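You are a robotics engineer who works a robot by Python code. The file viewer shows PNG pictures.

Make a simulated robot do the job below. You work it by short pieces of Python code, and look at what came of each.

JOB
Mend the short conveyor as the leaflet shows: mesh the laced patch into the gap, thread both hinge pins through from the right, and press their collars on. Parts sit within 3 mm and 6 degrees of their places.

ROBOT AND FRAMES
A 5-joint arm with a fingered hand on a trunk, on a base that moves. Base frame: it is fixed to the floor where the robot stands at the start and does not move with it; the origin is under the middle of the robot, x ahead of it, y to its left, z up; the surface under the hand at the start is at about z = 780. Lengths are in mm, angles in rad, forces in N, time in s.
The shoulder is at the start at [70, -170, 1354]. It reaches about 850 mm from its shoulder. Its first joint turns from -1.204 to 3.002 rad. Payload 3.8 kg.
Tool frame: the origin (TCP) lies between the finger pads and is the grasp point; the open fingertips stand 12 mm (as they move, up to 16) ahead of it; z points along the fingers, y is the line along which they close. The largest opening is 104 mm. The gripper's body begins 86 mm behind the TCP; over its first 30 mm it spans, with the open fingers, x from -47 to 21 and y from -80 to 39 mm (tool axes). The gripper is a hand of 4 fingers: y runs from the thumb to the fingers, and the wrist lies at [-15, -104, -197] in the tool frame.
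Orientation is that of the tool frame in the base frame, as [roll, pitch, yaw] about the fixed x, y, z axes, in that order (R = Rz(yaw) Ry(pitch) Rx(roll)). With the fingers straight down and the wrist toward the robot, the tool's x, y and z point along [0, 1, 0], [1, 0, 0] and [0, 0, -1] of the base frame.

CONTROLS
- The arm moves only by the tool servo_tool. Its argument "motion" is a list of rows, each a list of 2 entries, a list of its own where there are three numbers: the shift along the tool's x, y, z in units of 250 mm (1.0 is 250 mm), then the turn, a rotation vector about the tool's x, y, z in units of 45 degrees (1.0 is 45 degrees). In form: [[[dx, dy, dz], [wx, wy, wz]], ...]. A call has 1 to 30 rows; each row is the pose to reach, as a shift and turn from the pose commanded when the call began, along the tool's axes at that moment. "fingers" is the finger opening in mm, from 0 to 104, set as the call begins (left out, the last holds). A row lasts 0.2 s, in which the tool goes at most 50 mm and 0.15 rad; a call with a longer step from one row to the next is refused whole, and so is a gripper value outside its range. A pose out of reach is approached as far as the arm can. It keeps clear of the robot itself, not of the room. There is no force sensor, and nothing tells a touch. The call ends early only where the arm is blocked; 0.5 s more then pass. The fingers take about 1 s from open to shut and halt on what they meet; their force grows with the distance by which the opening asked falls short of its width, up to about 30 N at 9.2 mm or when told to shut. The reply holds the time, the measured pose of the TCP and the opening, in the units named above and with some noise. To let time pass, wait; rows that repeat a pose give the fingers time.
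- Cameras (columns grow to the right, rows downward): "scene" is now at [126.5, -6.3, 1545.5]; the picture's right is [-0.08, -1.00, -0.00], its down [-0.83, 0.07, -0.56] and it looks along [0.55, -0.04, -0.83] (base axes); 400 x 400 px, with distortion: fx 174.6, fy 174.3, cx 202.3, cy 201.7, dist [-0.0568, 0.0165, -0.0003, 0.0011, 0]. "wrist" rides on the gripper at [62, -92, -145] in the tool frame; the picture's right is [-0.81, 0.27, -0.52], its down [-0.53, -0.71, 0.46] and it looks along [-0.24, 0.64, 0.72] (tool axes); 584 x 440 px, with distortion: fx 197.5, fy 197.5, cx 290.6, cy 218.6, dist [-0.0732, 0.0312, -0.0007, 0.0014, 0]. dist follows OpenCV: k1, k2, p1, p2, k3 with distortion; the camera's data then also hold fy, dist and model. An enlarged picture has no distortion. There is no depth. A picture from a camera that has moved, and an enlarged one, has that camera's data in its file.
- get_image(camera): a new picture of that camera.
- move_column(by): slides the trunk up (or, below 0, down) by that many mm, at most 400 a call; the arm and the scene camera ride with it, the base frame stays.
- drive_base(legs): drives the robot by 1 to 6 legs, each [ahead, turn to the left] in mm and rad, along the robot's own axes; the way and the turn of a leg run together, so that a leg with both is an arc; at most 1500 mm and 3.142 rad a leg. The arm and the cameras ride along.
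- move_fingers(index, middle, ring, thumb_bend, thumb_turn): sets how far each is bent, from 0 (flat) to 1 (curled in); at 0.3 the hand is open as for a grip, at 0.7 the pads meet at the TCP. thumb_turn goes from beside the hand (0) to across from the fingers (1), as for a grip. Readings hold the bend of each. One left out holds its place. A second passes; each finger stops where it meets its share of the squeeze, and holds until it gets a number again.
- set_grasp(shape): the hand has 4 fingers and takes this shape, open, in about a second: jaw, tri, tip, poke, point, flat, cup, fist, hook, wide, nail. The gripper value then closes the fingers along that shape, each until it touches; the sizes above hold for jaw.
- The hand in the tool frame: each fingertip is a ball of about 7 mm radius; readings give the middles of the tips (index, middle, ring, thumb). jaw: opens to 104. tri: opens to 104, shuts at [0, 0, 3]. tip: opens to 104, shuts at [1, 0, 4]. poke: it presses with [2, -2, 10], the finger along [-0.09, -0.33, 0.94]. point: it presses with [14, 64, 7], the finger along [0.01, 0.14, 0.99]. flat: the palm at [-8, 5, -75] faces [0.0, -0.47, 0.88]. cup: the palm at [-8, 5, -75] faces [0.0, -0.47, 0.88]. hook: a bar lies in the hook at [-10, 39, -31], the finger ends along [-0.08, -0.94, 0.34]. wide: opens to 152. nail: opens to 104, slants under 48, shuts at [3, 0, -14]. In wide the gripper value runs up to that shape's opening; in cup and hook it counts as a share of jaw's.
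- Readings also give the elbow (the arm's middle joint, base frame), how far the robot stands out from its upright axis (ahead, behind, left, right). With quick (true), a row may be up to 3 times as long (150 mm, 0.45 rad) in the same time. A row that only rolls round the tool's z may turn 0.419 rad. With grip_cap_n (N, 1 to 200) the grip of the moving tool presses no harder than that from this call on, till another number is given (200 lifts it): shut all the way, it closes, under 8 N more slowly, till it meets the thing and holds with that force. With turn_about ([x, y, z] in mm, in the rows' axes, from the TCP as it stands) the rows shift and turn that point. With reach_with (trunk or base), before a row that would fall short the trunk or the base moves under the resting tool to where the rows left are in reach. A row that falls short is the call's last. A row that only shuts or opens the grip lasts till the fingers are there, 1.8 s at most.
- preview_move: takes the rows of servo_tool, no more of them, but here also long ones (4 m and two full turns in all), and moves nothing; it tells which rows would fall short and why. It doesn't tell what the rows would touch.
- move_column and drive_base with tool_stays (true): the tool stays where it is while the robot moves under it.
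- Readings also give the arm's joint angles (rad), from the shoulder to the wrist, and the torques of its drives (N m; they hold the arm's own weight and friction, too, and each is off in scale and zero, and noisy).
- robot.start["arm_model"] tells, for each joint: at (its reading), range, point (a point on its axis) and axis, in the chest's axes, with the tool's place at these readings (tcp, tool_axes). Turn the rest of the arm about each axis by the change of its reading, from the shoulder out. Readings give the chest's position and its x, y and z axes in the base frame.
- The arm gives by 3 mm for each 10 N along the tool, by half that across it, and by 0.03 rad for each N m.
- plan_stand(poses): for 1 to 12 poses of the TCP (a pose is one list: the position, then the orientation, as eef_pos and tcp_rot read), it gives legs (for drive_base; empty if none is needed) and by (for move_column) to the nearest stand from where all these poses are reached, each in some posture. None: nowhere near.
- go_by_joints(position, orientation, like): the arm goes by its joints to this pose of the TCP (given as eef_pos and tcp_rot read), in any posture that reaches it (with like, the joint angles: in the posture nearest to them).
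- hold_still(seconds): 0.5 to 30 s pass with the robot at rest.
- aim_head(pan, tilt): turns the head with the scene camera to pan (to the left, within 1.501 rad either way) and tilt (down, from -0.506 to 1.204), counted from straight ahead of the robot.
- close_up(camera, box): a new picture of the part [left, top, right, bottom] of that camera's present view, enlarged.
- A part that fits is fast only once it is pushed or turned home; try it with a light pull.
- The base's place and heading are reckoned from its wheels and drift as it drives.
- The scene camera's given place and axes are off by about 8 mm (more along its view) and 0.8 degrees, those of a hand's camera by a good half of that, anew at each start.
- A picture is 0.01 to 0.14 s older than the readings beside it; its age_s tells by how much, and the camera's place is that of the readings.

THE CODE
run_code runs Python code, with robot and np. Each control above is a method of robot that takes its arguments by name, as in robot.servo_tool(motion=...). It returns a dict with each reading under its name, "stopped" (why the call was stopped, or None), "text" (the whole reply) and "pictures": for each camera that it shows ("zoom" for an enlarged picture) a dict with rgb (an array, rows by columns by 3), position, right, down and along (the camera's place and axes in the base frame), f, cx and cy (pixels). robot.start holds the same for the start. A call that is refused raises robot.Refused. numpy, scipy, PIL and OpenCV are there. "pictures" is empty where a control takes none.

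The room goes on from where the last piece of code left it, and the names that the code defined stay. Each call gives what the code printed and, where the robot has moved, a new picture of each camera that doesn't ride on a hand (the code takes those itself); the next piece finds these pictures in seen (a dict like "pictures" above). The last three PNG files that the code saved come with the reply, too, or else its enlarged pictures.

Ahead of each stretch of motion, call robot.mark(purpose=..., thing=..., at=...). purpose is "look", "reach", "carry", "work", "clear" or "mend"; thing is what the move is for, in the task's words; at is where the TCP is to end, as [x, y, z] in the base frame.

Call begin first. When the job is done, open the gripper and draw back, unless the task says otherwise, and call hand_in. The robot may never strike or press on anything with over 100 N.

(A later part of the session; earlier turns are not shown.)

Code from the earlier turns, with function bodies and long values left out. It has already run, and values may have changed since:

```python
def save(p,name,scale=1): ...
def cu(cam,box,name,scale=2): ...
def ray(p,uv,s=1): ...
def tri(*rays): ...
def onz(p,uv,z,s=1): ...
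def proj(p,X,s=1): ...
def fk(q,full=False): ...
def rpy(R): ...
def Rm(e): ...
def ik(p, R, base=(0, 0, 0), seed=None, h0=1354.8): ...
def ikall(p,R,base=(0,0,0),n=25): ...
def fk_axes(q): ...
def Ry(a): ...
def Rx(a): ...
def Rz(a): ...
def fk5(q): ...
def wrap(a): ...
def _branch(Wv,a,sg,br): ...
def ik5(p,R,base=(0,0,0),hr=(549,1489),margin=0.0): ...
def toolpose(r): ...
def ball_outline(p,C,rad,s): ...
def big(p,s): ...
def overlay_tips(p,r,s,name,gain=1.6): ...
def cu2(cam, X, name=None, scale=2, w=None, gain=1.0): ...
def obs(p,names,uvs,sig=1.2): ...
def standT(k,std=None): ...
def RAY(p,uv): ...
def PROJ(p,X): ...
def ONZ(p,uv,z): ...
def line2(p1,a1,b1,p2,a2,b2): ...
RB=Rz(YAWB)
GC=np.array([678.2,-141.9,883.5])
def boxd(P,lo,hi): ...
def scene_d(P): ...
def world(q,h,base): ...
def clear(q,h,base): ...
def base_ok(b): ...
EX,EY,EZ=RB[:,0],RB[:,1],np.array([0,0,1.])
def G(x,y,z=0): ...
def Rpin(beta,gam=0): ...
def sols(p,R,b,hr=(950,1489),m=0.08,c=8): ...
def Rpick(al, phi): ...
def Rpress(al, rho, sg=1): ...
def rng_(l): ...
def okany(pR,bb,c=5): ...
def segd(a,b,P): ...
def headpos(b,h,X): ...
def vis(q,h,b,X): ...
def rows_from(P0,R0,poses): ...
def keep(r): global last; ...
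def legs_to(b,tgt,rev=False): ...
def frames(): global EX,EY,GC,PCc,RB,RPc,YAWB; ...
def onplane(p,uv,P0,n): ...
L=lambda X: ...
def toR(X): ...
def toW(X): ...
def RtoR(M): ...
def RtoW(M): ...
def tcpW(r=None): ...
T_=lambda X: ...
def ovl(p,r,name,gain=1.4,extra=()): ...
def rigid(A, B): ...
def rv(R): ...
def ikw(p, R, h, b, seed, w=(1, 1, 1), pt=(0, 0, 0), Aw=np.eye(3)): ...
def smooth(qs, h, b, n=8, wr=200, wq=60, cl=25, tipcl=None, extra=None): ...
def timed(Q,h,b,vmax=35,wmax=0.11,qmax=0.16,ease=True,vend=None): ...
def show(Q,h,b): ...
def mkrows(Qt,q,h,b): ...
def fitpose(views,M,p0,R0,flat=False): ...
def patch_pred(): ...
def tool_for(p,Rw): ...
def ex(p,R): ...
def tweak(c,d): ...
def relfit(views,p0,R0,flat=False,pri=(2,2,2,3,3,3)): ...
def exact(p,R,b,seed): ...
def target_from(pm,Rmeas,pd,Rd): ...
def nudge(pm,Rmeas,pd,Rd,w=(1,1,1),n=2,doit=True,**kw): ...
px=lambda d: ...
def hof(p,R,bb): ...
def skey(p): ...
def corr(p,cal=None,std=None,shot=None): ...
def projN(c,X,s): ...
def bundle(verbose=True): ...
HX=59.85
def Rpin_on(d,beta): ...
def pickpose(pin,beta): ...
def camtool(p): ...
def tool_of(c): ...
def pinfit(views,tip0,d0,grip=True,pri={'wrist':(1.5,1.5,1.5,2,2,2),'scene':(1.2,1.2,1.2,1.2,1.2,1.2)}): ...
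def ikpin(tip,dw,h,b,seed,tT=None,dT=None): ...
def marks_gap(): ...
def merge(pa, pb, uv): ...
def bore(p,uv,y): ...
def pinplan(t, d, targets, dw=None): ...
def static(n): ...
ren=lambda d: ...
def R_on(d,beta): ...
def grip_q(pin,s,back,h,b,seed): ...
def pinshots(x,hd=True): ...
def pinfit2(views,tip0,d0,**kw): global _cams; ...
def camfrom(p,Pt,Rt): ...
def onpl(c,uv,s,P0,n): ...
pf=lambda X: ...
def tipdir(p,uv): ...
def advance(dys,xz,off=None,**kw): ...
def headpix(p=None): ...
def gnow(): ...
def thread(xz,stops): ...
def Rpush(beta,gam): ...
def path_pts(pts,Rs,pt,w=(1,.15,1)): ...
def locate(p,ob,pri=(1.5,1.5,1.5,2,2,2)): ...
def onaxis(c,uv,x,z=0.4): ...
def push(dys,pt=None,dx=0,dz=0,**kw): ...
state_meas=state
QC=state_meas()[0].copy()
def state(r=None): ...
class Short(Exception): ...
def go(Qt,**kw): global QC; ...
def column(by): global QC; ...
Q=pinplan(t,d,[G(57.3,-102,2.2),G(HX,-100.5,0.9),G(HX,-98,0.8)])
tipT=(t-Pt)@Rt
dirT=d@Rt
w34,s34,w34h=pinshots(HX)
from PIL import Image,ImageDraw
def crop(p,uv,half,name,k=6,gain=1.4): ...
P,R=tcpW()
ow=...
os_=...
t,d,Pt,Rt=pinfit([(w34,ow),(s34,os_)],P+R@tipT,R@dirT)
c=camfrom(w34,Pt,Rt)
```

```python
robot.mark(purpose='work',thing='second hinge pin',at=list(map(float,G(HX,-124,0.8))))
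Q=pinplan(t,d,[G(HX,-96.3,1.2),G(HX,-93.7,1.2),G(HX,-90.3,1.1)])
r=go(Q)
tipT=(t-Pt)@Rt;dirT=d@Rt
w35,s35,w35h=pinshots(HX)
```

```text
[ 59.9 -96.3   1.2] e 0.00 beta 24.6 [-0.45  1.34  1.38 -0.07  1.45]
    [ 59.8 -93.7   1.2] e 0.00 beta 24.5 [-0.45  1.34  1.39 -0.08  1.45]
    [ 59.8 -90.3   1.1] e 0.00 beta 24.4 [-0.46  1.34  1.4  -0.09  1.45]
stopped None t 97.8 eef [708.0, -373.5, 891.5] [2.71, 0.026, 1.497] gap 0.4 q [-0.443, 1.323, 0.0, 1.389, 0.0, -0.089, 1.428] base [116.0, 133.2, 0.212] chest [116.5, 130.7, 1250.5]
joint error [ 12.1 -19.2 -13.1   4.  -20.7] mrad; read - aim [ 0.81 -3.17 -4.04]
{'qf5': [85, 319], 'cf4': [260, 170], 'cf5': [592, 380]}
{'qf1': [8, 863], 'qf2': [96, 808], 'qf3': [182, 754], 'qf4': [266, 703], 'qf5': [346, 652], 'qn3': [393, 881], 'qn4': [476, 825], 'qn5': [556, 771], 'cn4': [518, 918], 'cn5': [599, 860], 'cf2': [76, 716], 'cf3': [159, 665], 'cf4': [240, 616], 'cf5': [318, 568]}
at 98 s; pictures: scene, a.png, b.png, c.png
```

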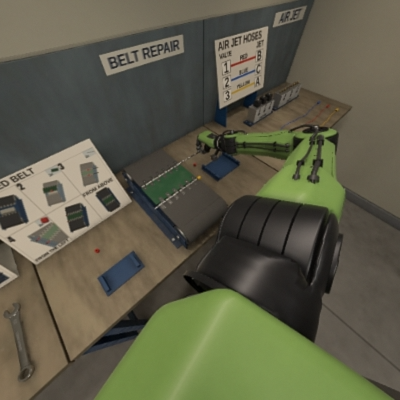

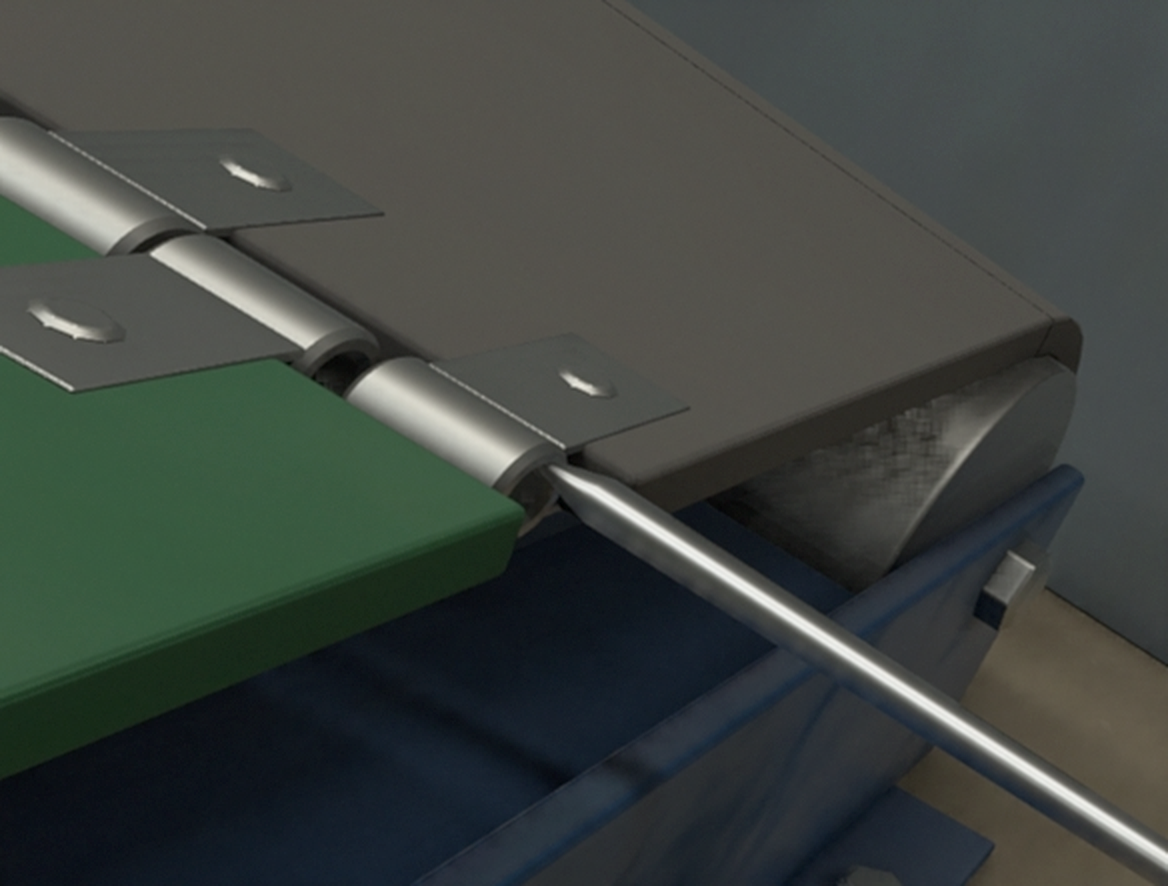

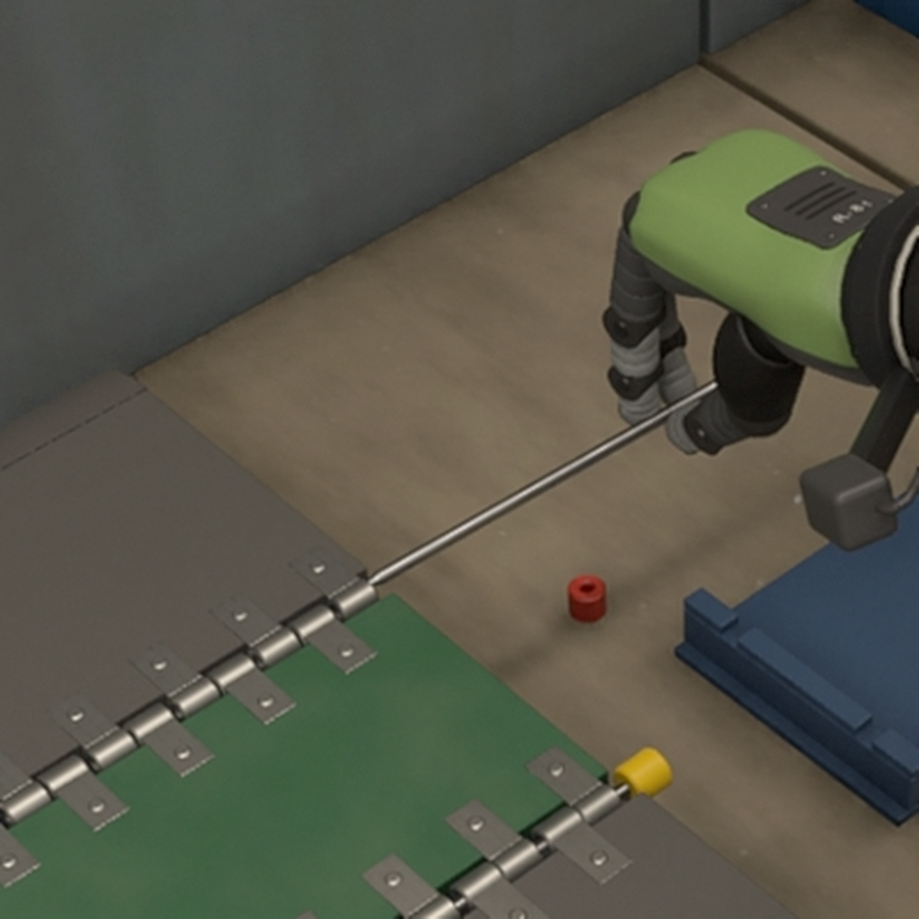

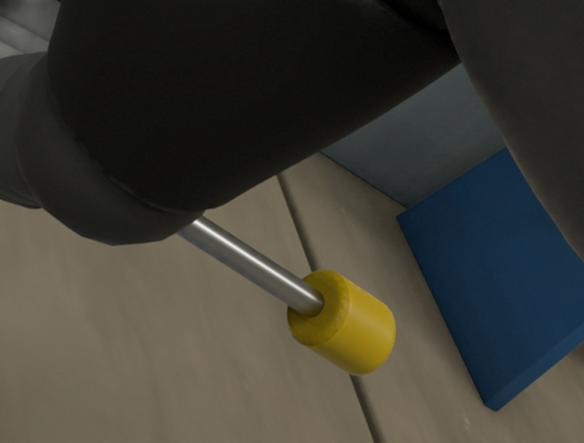

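```python
print(r['text'])
print(crop(w35,(545,485),70,'a.png'),crop(s35,(370,585),60,'b.png',k=7))
```

```text
time_s: 97.8
eef_pos: [708.0, -373.5, 891.5]
tcp_rot: [2.71, 0.026, 1.497]
finger_gap: 0.4
shape: tri
bend: [0.7, 0.71, 1.0, 0.67, 1.0]
fingertips: [[8.0, 4.7, 4.0], [-9.0, 4.0, 4.2], [-24.3, -5.1, -65.4], [0.0, -10.9, 2.1]]
joint angles: [-0.443, 1.323, 0.0, 1.389, 0.0, -0.089, 1.428]
joint torques: [5.93, 13.99, 0.93, 1.96, 0.04, 1.02, 0.13]
elbow: [281.1, -342.9, 1162.7]
joints allow a turn about the tool's z of: [0.349, 0.0]
trunk travel left (down, up): [-699.0, 241.0]
robot x, y, heading: [116.0, 133.2, 0.212]
stands out: [502.0, 272.0, 309.0, 655.0]
chest position: [116.5, 130.7, 1250.5]
chest axes: [[0.9786, 0.2059, 0.0002], [-0.2059, 0.9786, 0.0009], [0.0, -0.0009, 1.0]]
head pan, tilt: [-0.977, 0.981]
(475, 415) (310, 525)
at 98 s; pictures: a.png, b.png
```

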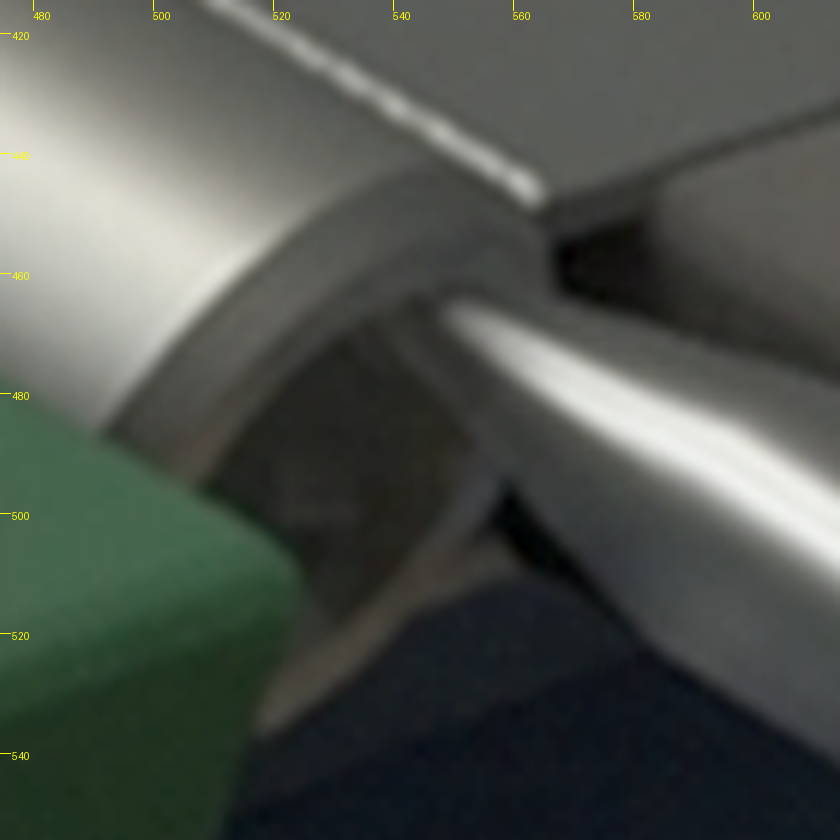

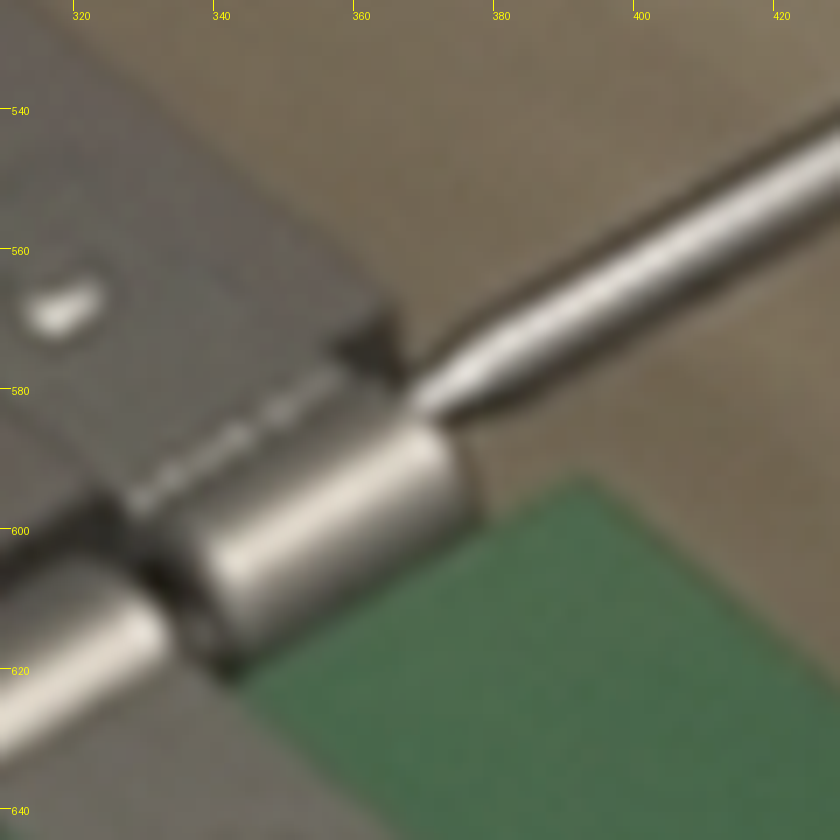

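```python
P34,R34=Pt.copy(),Rt.copy()
P,R=tcpW()
ow={'tip':(541,463),'cf5':(587,383),'cf4':(256,174),'qf5':(75,320),'line':[(1140,846),(800,631),merge(w35,w35h,(205,229))],'head':merge(w35,w35h,(315,303))}
os_={'tip':(369,583),'cf5':(318,568),'cf4':(240,616),'cf3':(159,665),'cf2':(76,716),'qf5':(346,652),'qf4':(266,702),'qf3':(182,754),'qf2':(97,807),'qn5':(556,770),'qn4':(476,825),'qn3':(393,880),'cn5':(599,859),'line':[(660,417),(520,497)]}
t,d,Pt,Rt=pinfit([(w35,ow),(s35,os_)],P+R@tipT,R@dirT)
print('tool before',(P34-GC)@RB,'now',(Pt-GC)@RB,'turn deg',np.degrees(rv(Rt@R34.T))@RB)
q,h,b=state();Pc,Rc=world(QC,1245.9,b)[:2];print('commanded',(Pc-GC)@RB,'read',(P-GC)@RB,'read-cmd deg',np.degrees(rv(R@Rc.T))@RB)
qn,e,dr=ikw(Pc,Rc,h,b,QC,Aw=RB);print(qn,e,dr,state_meas()[0]-qn)
```

```text
rms 0.63 tip in gap frame [ 59.85 -94.86   4.7 ] yaw,pitch deg [-0.46  1.47] sd [0.5  0.22 0.32] [0.28 0.21] | in tool: tip [134.44  -4.79  -8.42] dir [99.8 -1.8 -6.6] | shifts [ 0.4 -0.7  0.4 -0.2 -0.9  2.8 -0.   0.  -0.   0.2  0.1 -0.1]
tool before [  61.28 -233.26    2.19] now [  60.68 -229.63    2.73] turn deg [-0.06 -0.02 -0.59]
commanded [  60.3  -227.2     2.96] read [  61.22 -230.34    3.51] read-cmd deg [-0.11 -0.24 -0.2 ]
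[-0.43  1.31  1.39 -0.09  1.41] 0.0076185557198101515 [-0.11 -0.69 -0.13] [-0.01  0.01 -0.    0.    0.02]
at 98 s; pictures: none, as the robot has not moved
```

```python
QC=qn.copy()
GP=np.array([0.3,-2,1.5])
robot.mark(purpose='mend',thing='second hinge pin',at=list(map(float,G(HX,-232,2))))
r=advance([-2.5,-4.5],(0,-1.0))
tipT=(t-Pt)@Rt;dirT=d@Rt
w36,s36,w36h=pinshots(HX)
print(r['joint torques'])
```

```text
grip point model [  59.14 -226.89    0.74] read [  60.04 -230.04    1.31]
end e 0.00 beta 25.4
stopped None t 98.7 eef [709.2, -373.8, 890.9] [2.709, 0.025, 1.5] gap 0.4 q [-0.445, 1.33, 0.0, 1.381, 0.0, -0.077, 1.433] base [116.1, 133.2, 0.212] chest [118.0, 132.2, 1247.0]
joint error [-19.6  27.8   6.6  -4.1  30.1] mrad; read - aim [ 0.18 -1.01  4.45]
{'qf5': [57, 326], 'cf4': [243, 178], 'cf5': [580, 388]}
{'qf1': [9, 871], 'qf2': [98, 816], 'qf3': [184, 762], 'qf4': [268, 710], 'qf5': [348, 660], 'qn3': [395, 889], 'qn4': [478, 833], 'qn5': [559, 779], 'cn5': [602, 868], 'cf2': [77, 724], 'cf3': [161, 673], 'cf4': [242, 624], 'cf5': [321, 576]}
[6.18, 14.58, 1.09, -0.15, 0.0, 0.16, -0.08]
at 99 s; pictures: scene, a.png, b.png, c.png
```

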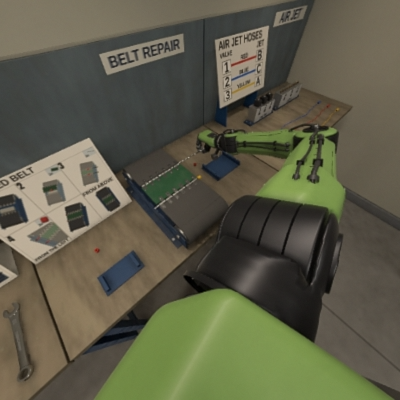

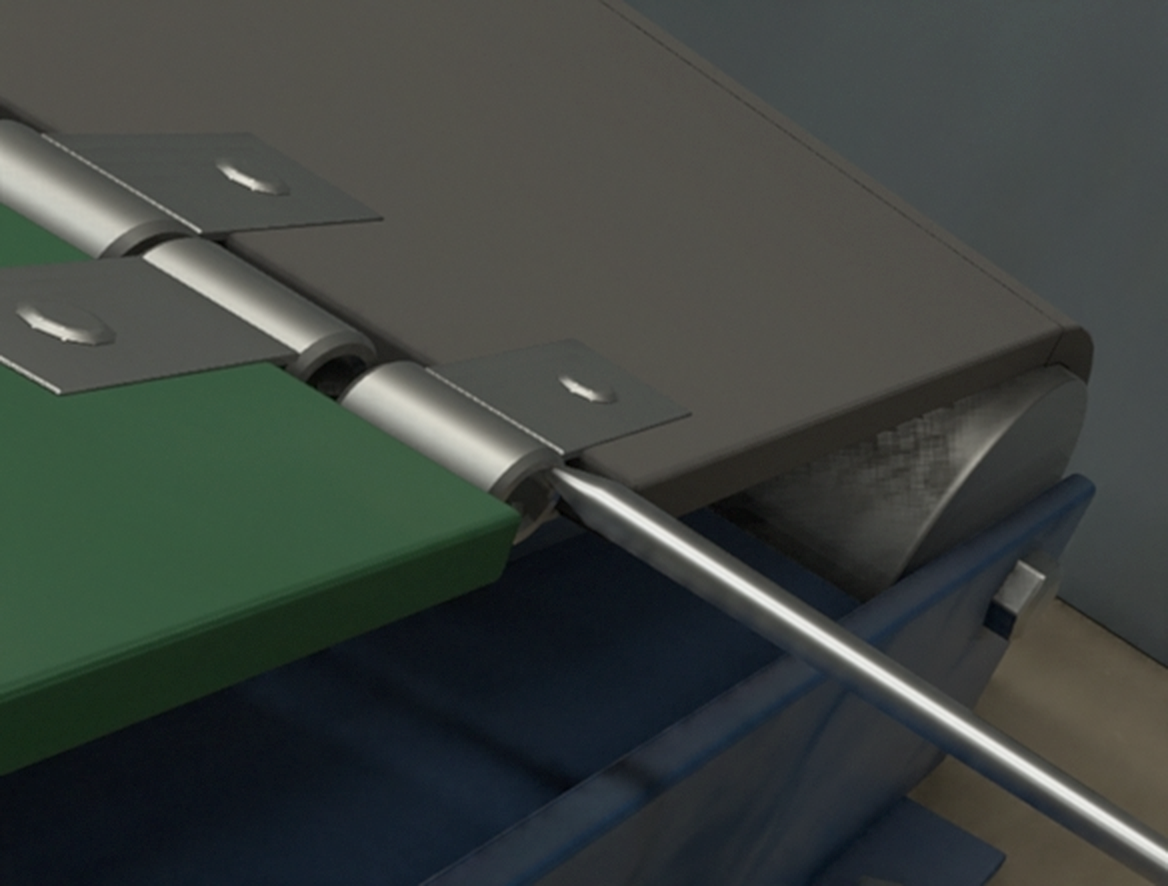

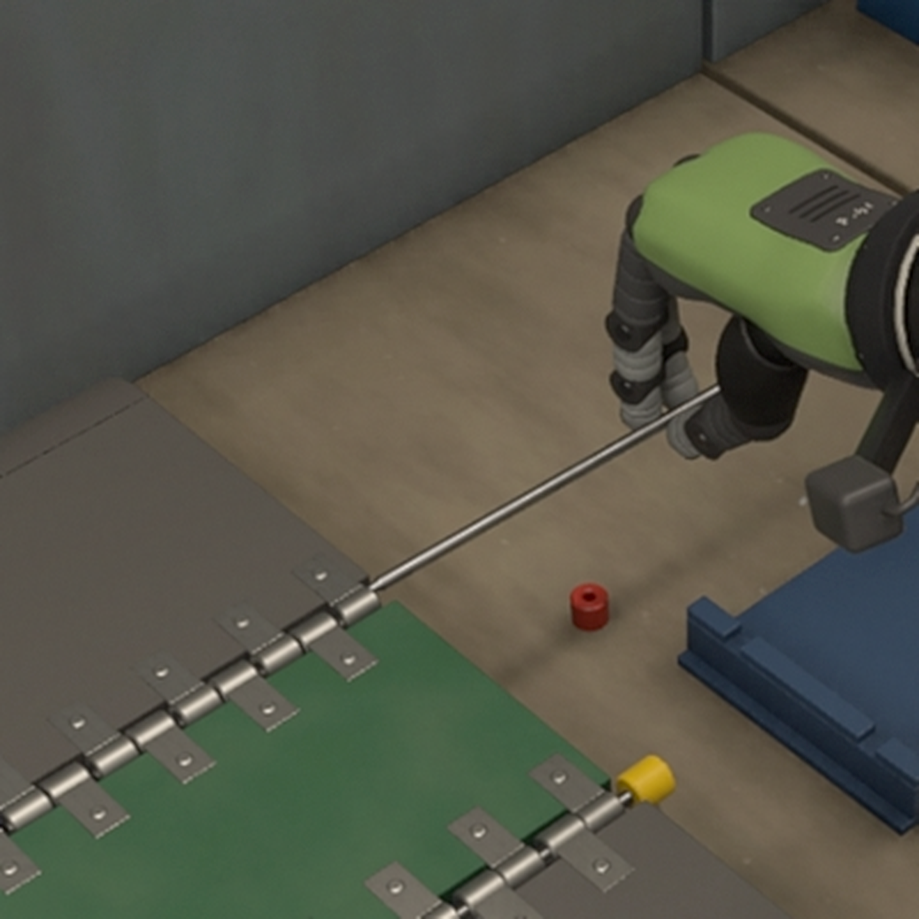

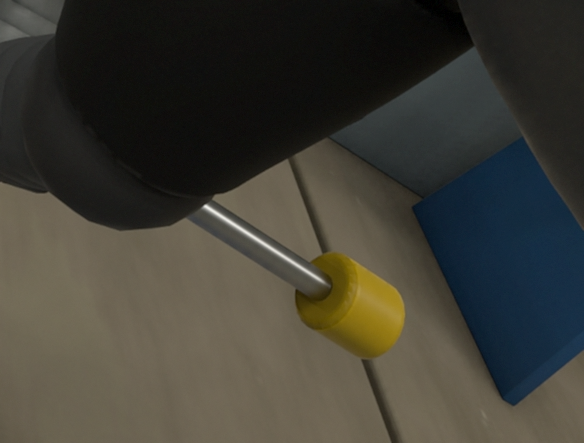

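```python
print(crop(w36,(545,485),70,'a.png'),crop(s36,(372,592),60,'b.png',k=7))
for k in range(4):
    rr=robot.get_image(camera='wrist');print({n:rr.get(n) for n in ('time_s','eef_pos','chest position','joint angles','joint torques')})
```

```text
(475, 415) (312, 532)
{'time_s': None, 'eef_pos': None, 'chest position': None, 'joint angles': None, 'joint torques': None}
{'time_s': None, 'eef_pos': None, 'chest position': None, 'joint angles': None, 'joint torques': None}
{'time_s': None, 'eef_pos': None, 'chest position': None, 'joint angles': None, 'joint torques': None}
{'time_s': None, 'eef_pos': None, 'chest position': None, 'joint angles': None, 'joint torques': None}
at 99 s; pictures: a.png, b.png
```

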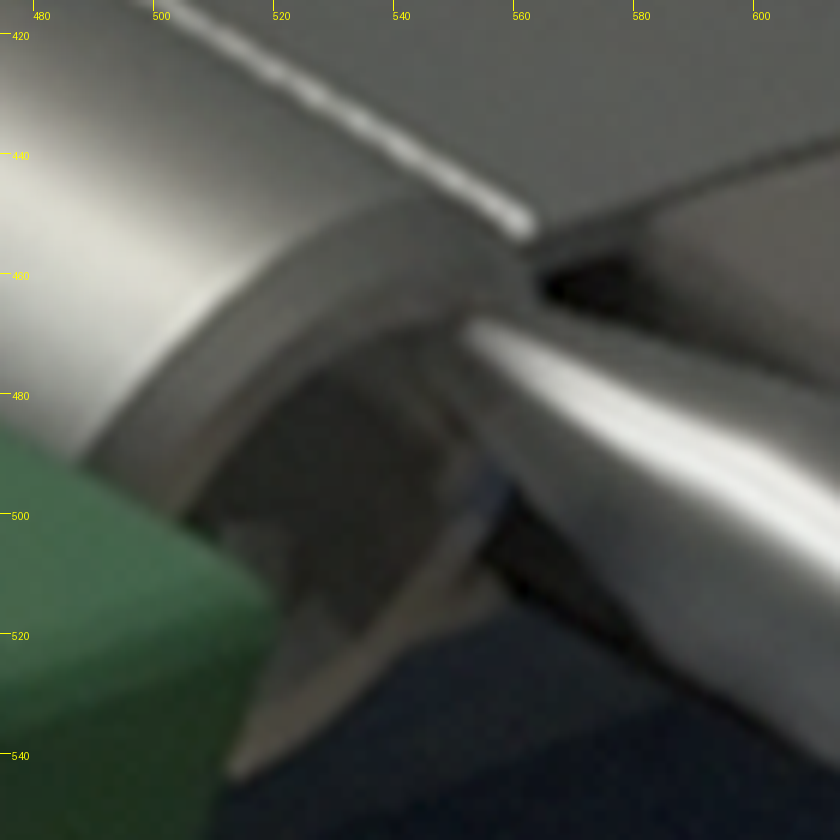

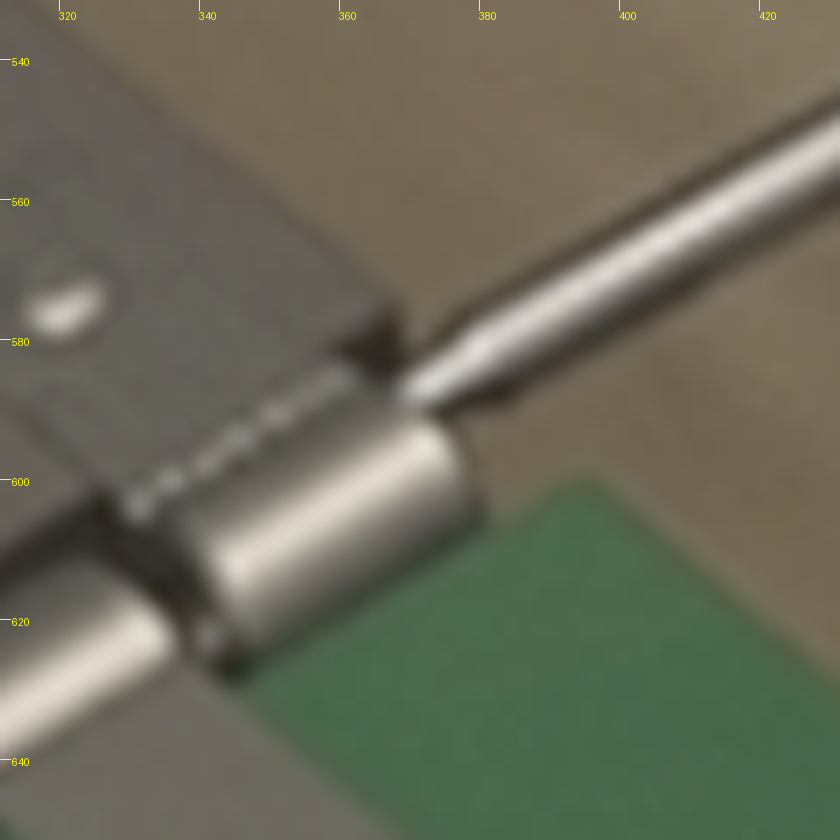

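```python
P35,R35=Pt.copy(),Rt.copy()
P,R=tcpW()
ow={'tip':(548,468),'cf5':(587,388),'cf4':(254,178),'qf5':(65,324),'line':[(1140,844),(800,630),merge(w36,w36h,(215,213))],'head':merge(w36,w36h,(322,287))}
os_={'tip':(368,588.5),'cf5':(320.5,575.5),'cf4':(242,623),'cf3':(161,673),'cf2':(78,723),'qf5':(349,660),'qf4':(268,709),'qf3':(185,761),'qf2':(99,815),'qn5':(559,778),'qn4':(478,832),'qn3':(395,888),'cn5':(602,867),'line':[(660,422),(520,502)]}
t,d,Pt,Rt=pinfit([(w36,ow),(s36,os_)],P+R@tipT,R@dirT)
print('tool 34',(P34-GC)@RB,'35',(P35-GC)@RB,'now',(Pt-GC)@RB,'turn deg',np.degrees(rv(Rt@R34.T))@RB)
c=camfrom(w36,Pt,Rt)
print('bore model',proj(c,G(HX,-94.6,0.7),2))
q,h,b=state();Pc,Rc=world(QC,1250.5,b)[:2];print('commanded',(Pc-GC)@RB,'read',(P-GC)@RB,'read-cmd deg',np.degrees(rv(R@Rc.T))@RB)
for hh in (1244,1246,1247,1248,1250):
    qn,e,dr=ikw(P,R,hh,b,QC,Aw=RB);print(hh,e,dr,(1000*(state_meas()[0]-qn)).round())
print(last['text'])
```

```text
rms 0.69 tip in gap frame [ 61.65 -94.76   4.25] yaw,pitch deg [-0.45  1.4 ] sd [0.49 0.22 0.32] [0.28 0.21] | in tool: tip [135.63  -4.23  -7.41] dir [99.8 -1.6 -6.1] | shifts [ 0.2  0.1 -0.4 -0.9 -0.3  3.3 -0.   0.1  0.1  0.6  0.2 -0.2]
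tool 34 [  61.28 -233.26    2.19] 35 [  60.68 -229.63    2.73] now [  62.03 -230.65    2.62] turn deg [ 0.1   0.03 -0.36]
bore model [522.29 501.42]
commanded [  62.21 -229.61    1.96] read [  62.42 -230.62    2.91] read-cmd deg [0.05 0.68 0.05]
1244 0.004707781303632914 [0.06 0.37 0.07] [ 14. -21.  -4.  -2. -25.]
1246 0.0004919854213373312 [0.01 0.04 0.01] [ 4. -7. -1. -2. -9.]
1247 0.0013675854067528813 [-0.02 -0.11 -0.02] [-1.  0.  1. -2. -1.]
1248 0.003084961533268377 [-0.05 -0.26 -0.05] [-6.  7.  3. -3.  7.]
1250 0.006149324247341411 [-0.1  -0.55 -0.11] [-15.  20.   6.  -3.  22.]
time_s: 98.7
eef_pos: [709.2, -373.8, 890.9]
tcp_rot: [2.709, 0.025, 1.5]
finger_gap: 0.4
shape: tri
bend: [0.7, 0.71, 1.0, 0.67, 1.0]
fingertips: [[8.0, 4.7, 4.0], [-9.0, 4.0, 4.2], [-24.3, -5.1, -65.4], [0.1, -10.8, 2.0]]
joint angles: [-0.445, 1.33, 0.0, 1.381, 0.0, -0.077, 1.433]
joint torques: [6.18, 14.58, 1.09, -0.15, 0.0, 0.16, -0.08]
elbow: [277.3, -339.4, 1160.3]
joints allow a turn about the tool's z of: [0.0, 0.0]
trunk travel left (down, up): [-699.0, 241.0]
robot x, y, heading: [116.1, 133.2, 0.212]
stands out: [503.0, 272.0, 309.0, 657.0]
chest position: [118.0, 132.2, 1247.0]
chest axes: [[0.9784, 0.2068, 0.0], [-0.2068, 0.9784, 0.0004], [0.0001, -0.0004, 1.0]]
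head pan, tilt: [-0.977, 0.981]
at 99 s; pictures: none, as the robot has not moved
```

```python
q,h,b=state();qn,e,dr=ikw(Pc,R,h,b,QC,Aw=RB);QC=qn.copy()
Q=pinplan(t,d,[G(61.3,-96.3,3.3),G(60.3,-96.8,0.8)])
r=go(Q)
tipT=(t-Pt)@Rt;dirT=d@Rt
w37,s37,w37h=pinshots(HX)
print(r['joint torques']);print(crop(w37,(545,485),70,'c.png'))
```

```text
[ 61.3 -96.3   3.3] e 0.00 beta 24.7 [-0.45  1.34  1.39 -0.09  1.42]
    [ 60.3 -96.8   0.8] e 0.00 beta 24.8 [-0.44  1.33  1.38 -0.08  1.41]
stopped None t 99.3 eef [707.6, -377.8, 889.3] [2.713, 0.044, 1.508] gap 0.4 q [-0.454, 1.342, 0.0, 1.379, 0.0, -0.073, 1.428] base [116.0, 133.2, 0.212] chest [118.3, 132.6, 1244.2]
joint error [-11.2  15.   -3.3   9.   22.3] mrad; read - aim [-1.21 -3.11  2.31]
{'qf5': [39, 273], 'cf4': [239, 137], 'cf5': [575, 360]}
{'qf2': [83, 801], 'qf3': [169, 748], 'qf4': [253, 696], 'qf5': [333, 646], 'qn3': [380, 874], 'qn4': [464, 818], 'qn5': [544, 764], 'cn4': [505, 911], 'cn5': [587, 853], 'cf2': [62, 710], 'cf3': [146, 659], 'cf4': [227, 610], 'cf5': [306, 562]}
[5.79, 14.0, 1.14, -0.13, 0.0, 0.2, -0.09]
(475, 415)
at 99 s; pictures: scene, a.png, b.png, c.png
```

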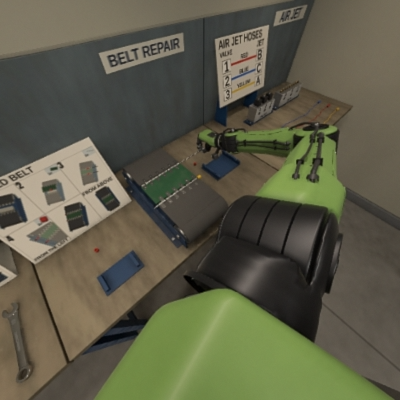

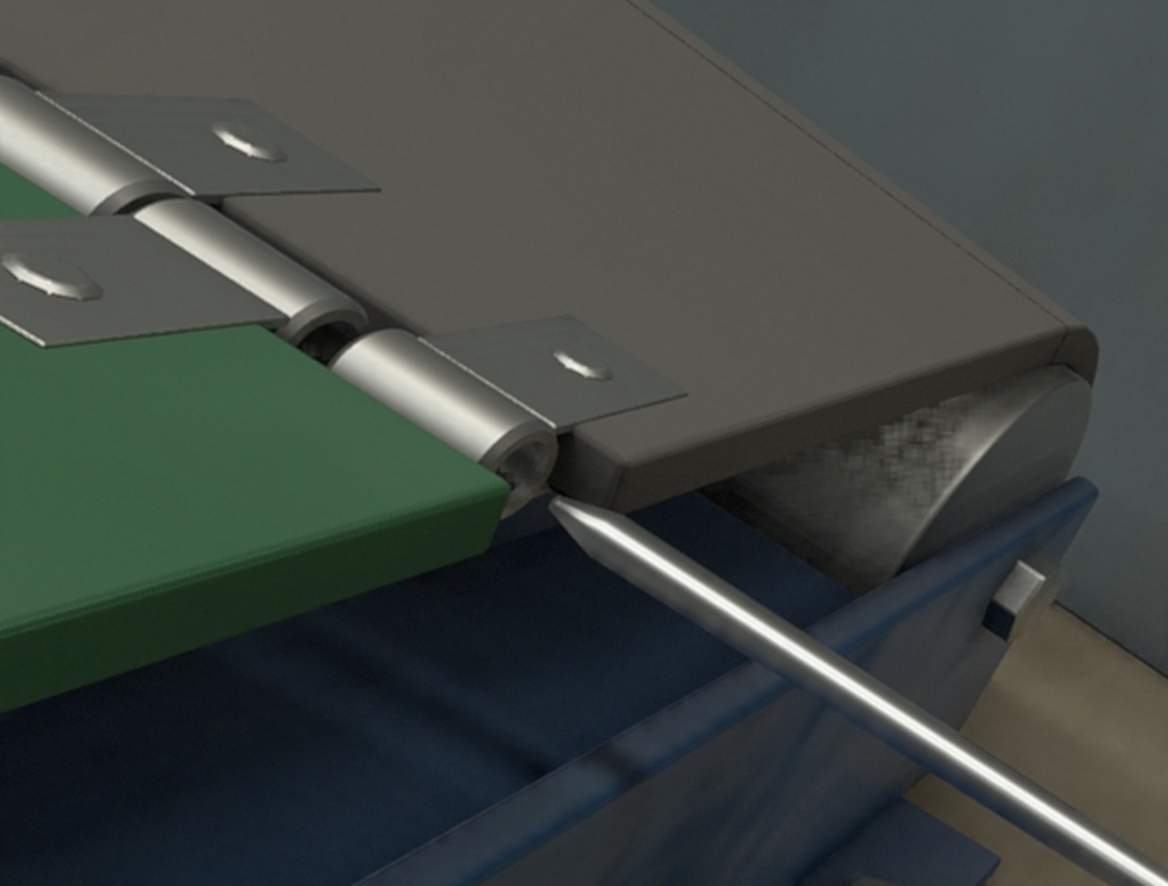

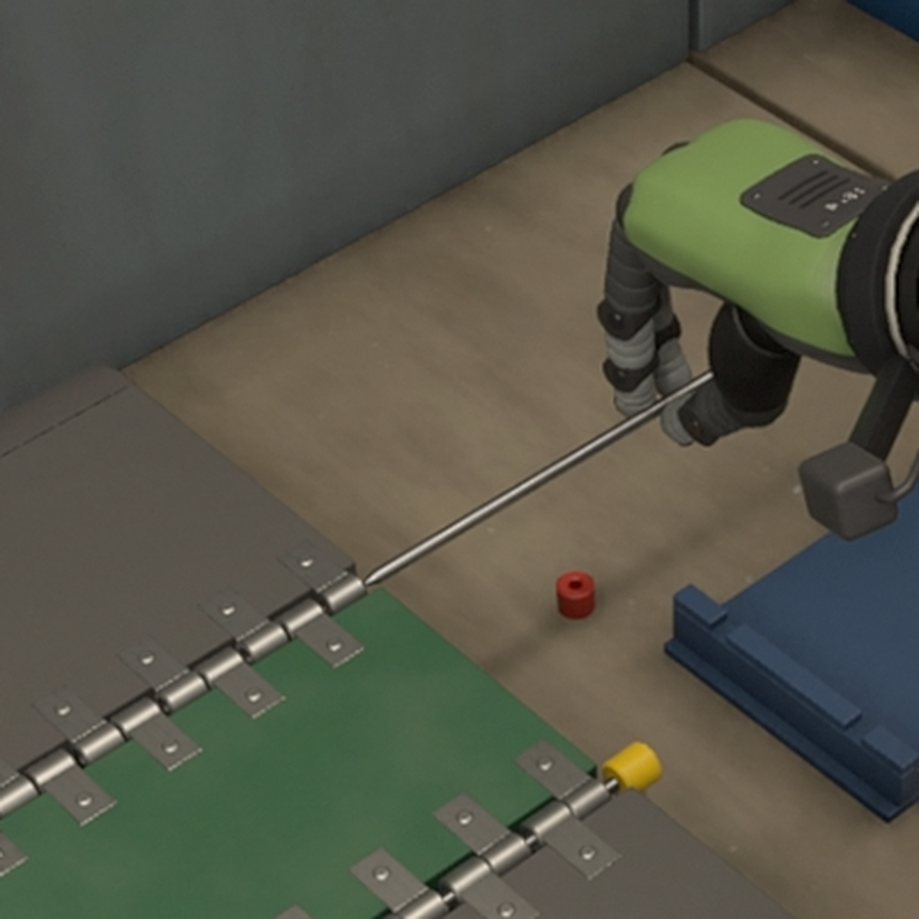

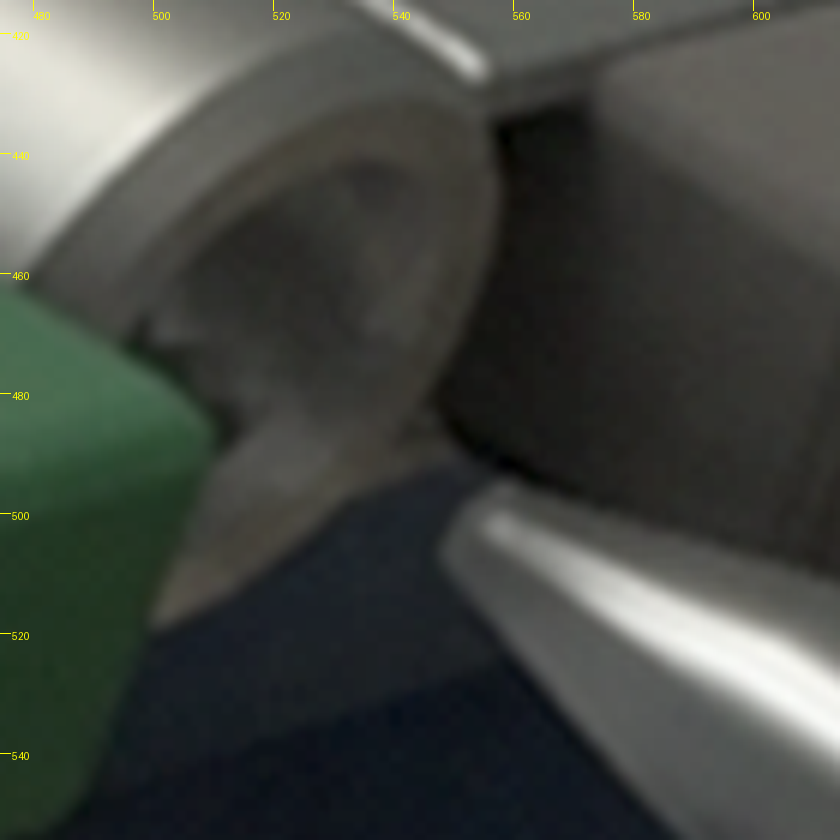

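```python
print(crop(s37,(368,586),60,'b.png',k=7))
P36,R36=Pt.copy(),Rt.copy()
P,R=tcpW()
ow={'tip':(553,502),'cf5':(582,365),'cf4':(250,143),'qf5':(51,276),'line':[(1140,862),(800,652)]}
os_={'tip':(364.5,584),'cf5':(306.5,563),'cf4':(228,610),'cf3':(147,660),'cf2':(64,710),'qf5':(335,647),'qf4':(254,697),'qf3':(170,748),'qf2':(85,801),'qn5':(545,765),'qn4':(464,819),'qn3':(381,875),'cn5':(588,854),'line':[(660,406),(520,490)]}
t,d,Pt,Rt=pinfit([(w37,ow),(s37,os_)],P+R@tipT,R@dirT)
print('tool 36',(P36-GC)@RB,'now',(Pt-GC)@RB,'turn deg',np.degrees(rv(Rt@R36.T))@RB)
c=camfrom(w37,Pt,Rt)
print('bore model',proj(c,G(HX,-94.6,0.7),2),'tip on the face',proj(c,t+d*((-94.6-(t-GC)@EY)),2))
print(last['text'])
```

```text
(308, 526)
rms 0.75 tip in gap frame [ 61.   -97.96  -0.13] yaw,pitch deg [-0.97 -1.27] sd [0.5  0.22 0.34] [0.55 0.45] | in tool: tip [135.6  -3.6  -6.6] dir [100.   -1.2  -2.8] | shifts [-0.7  0.  -0.   1.4 -1.   1.3 -0.1  0.2  0.1 -0.7 -0.1  0.9]
tool 36 [  62.03 -230.65    2.62] now [  61.62 -233.77    1.17] turn deg [-1.04  0.25  0.48]
bore model [512.97 473.1 ] tip on the face [518.71 478.4 ]
time_s: 99.3
eef_pos: [707.6, -377.8, 889.3]
tcp_rot: [2.713, 0.044, 1.508]
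finger_gap: 0.4
shape: tri
bend: [0.7, 0.71, 1.0, 0.67, 1.0]
fingertips: [[8.0, 4.7, 4.0], [-9.0, 4.0, 4.2], [-24.3, -5.1, -65.4], [0.1, -10.8, 2.0]]
joint angles: [-0.454, 1.342, 0.0, 1.379, 0.0, -0.073, 1.428]
joint torques: [5.79, 14.0, 1.14, -0.13, 0.0, 0.2, -0.09]
elbow: [279.2, -344.0, 1163.6]
joints allow a turn about the tool's z of: [0.0, 0.0]
trunk travel left (down, up): [-699.0, 241.0]
robot x, y, heading: [116.0, 133.2, 0.212]
stands out: [502.0, 272.0, 309.0, 659.0]
chest position: [118.3, 132.6, 1244.2]
chest axes: [[0.9785, 0.2064, -0.0001], [-0.2064, 0.9785, 0.0005], [0.0002, -0.0005, 1.0]]
head pan, tilt: [-0.977, 0.981]
at 99 s; pictures: b.png
```

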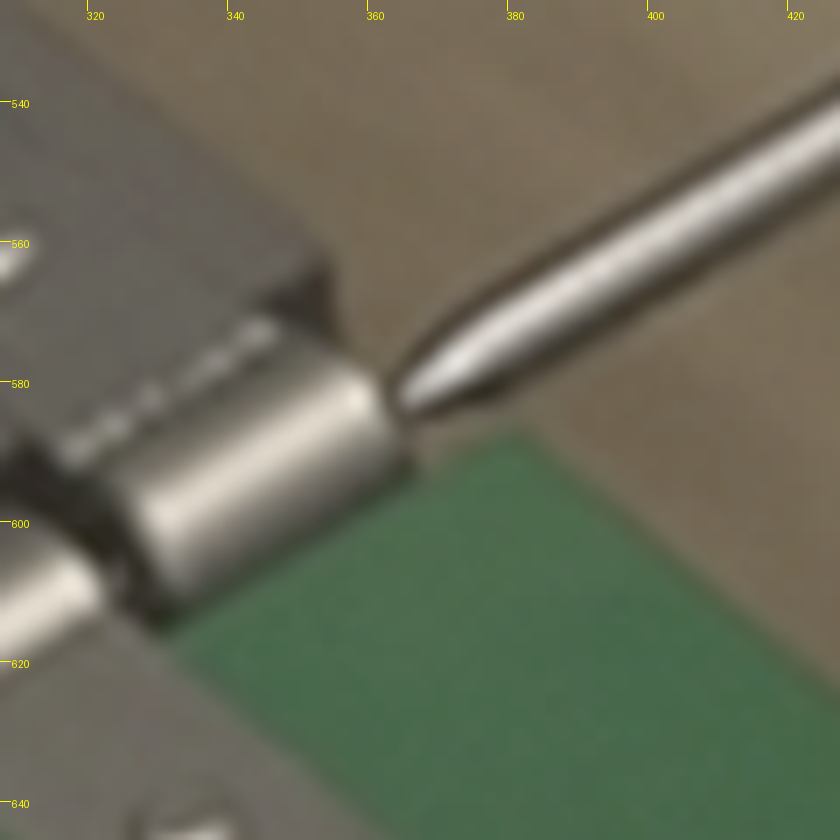

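```python
QC=state_meas()[0].copy()
robot.mark(purpose='work',thing='second hinge pin',at=list(map(float,G(HX,-124,0.8))))
tipT=(t-Pt)@Rt;dirT=d@Rt
r=advance([2.2,4.4,6.5],(-0.4,0.2))
w38,s38,w38h=pinshots(HX)
print(r['joint torques']);print(crop(w38,(545,485),70,'c.png'))
```

```text
grip point model [  60.42 -232.54   -1.35] read [  59.72 -234.39   -0.9 ]
end e 0.00 beta 24.0
stopped None t 100.2 eef [706.8, -373.3, 888.3] [2.718, 0.053, 1.504] gap 0.9 q [-0.454, 1.333, 0.0, 1.401, 0.0, -0.103, 1.412] base [116.0, 133.2, 0.212] chest [117.6, 130.0, 1248.0]
joint error [  9.6 -17.5  -4.2  -5.1 -26.3] mrad; read - aim [-0.35 -0.94 -4.53]
{'qf5': [100, 287], 'cf4': [278, 146], 'cf5': [606, 367]}
{'qf1': [7, 850], 'qf2': [96, 795], 'qf3': [182, 741], 'qf4': [265, 690], 'qf5': [345, 640], 'qn3': [392, 867], 'qn4': [475, 811], 'qn5': [555, 757], 'cn4': [517, 904], 'cn5': [598, 846], 'cf2': [76, 703], 'cf3': [159, 652], 'cf4': [240, 603], 'cf5': [318, 556]}
[6.26, 13.63, 1.27, 2.53, -0.02, 1.08, 0.07]
(475, 415)
at 100 s; pictures: scene, a.png, b.png, c.png
```

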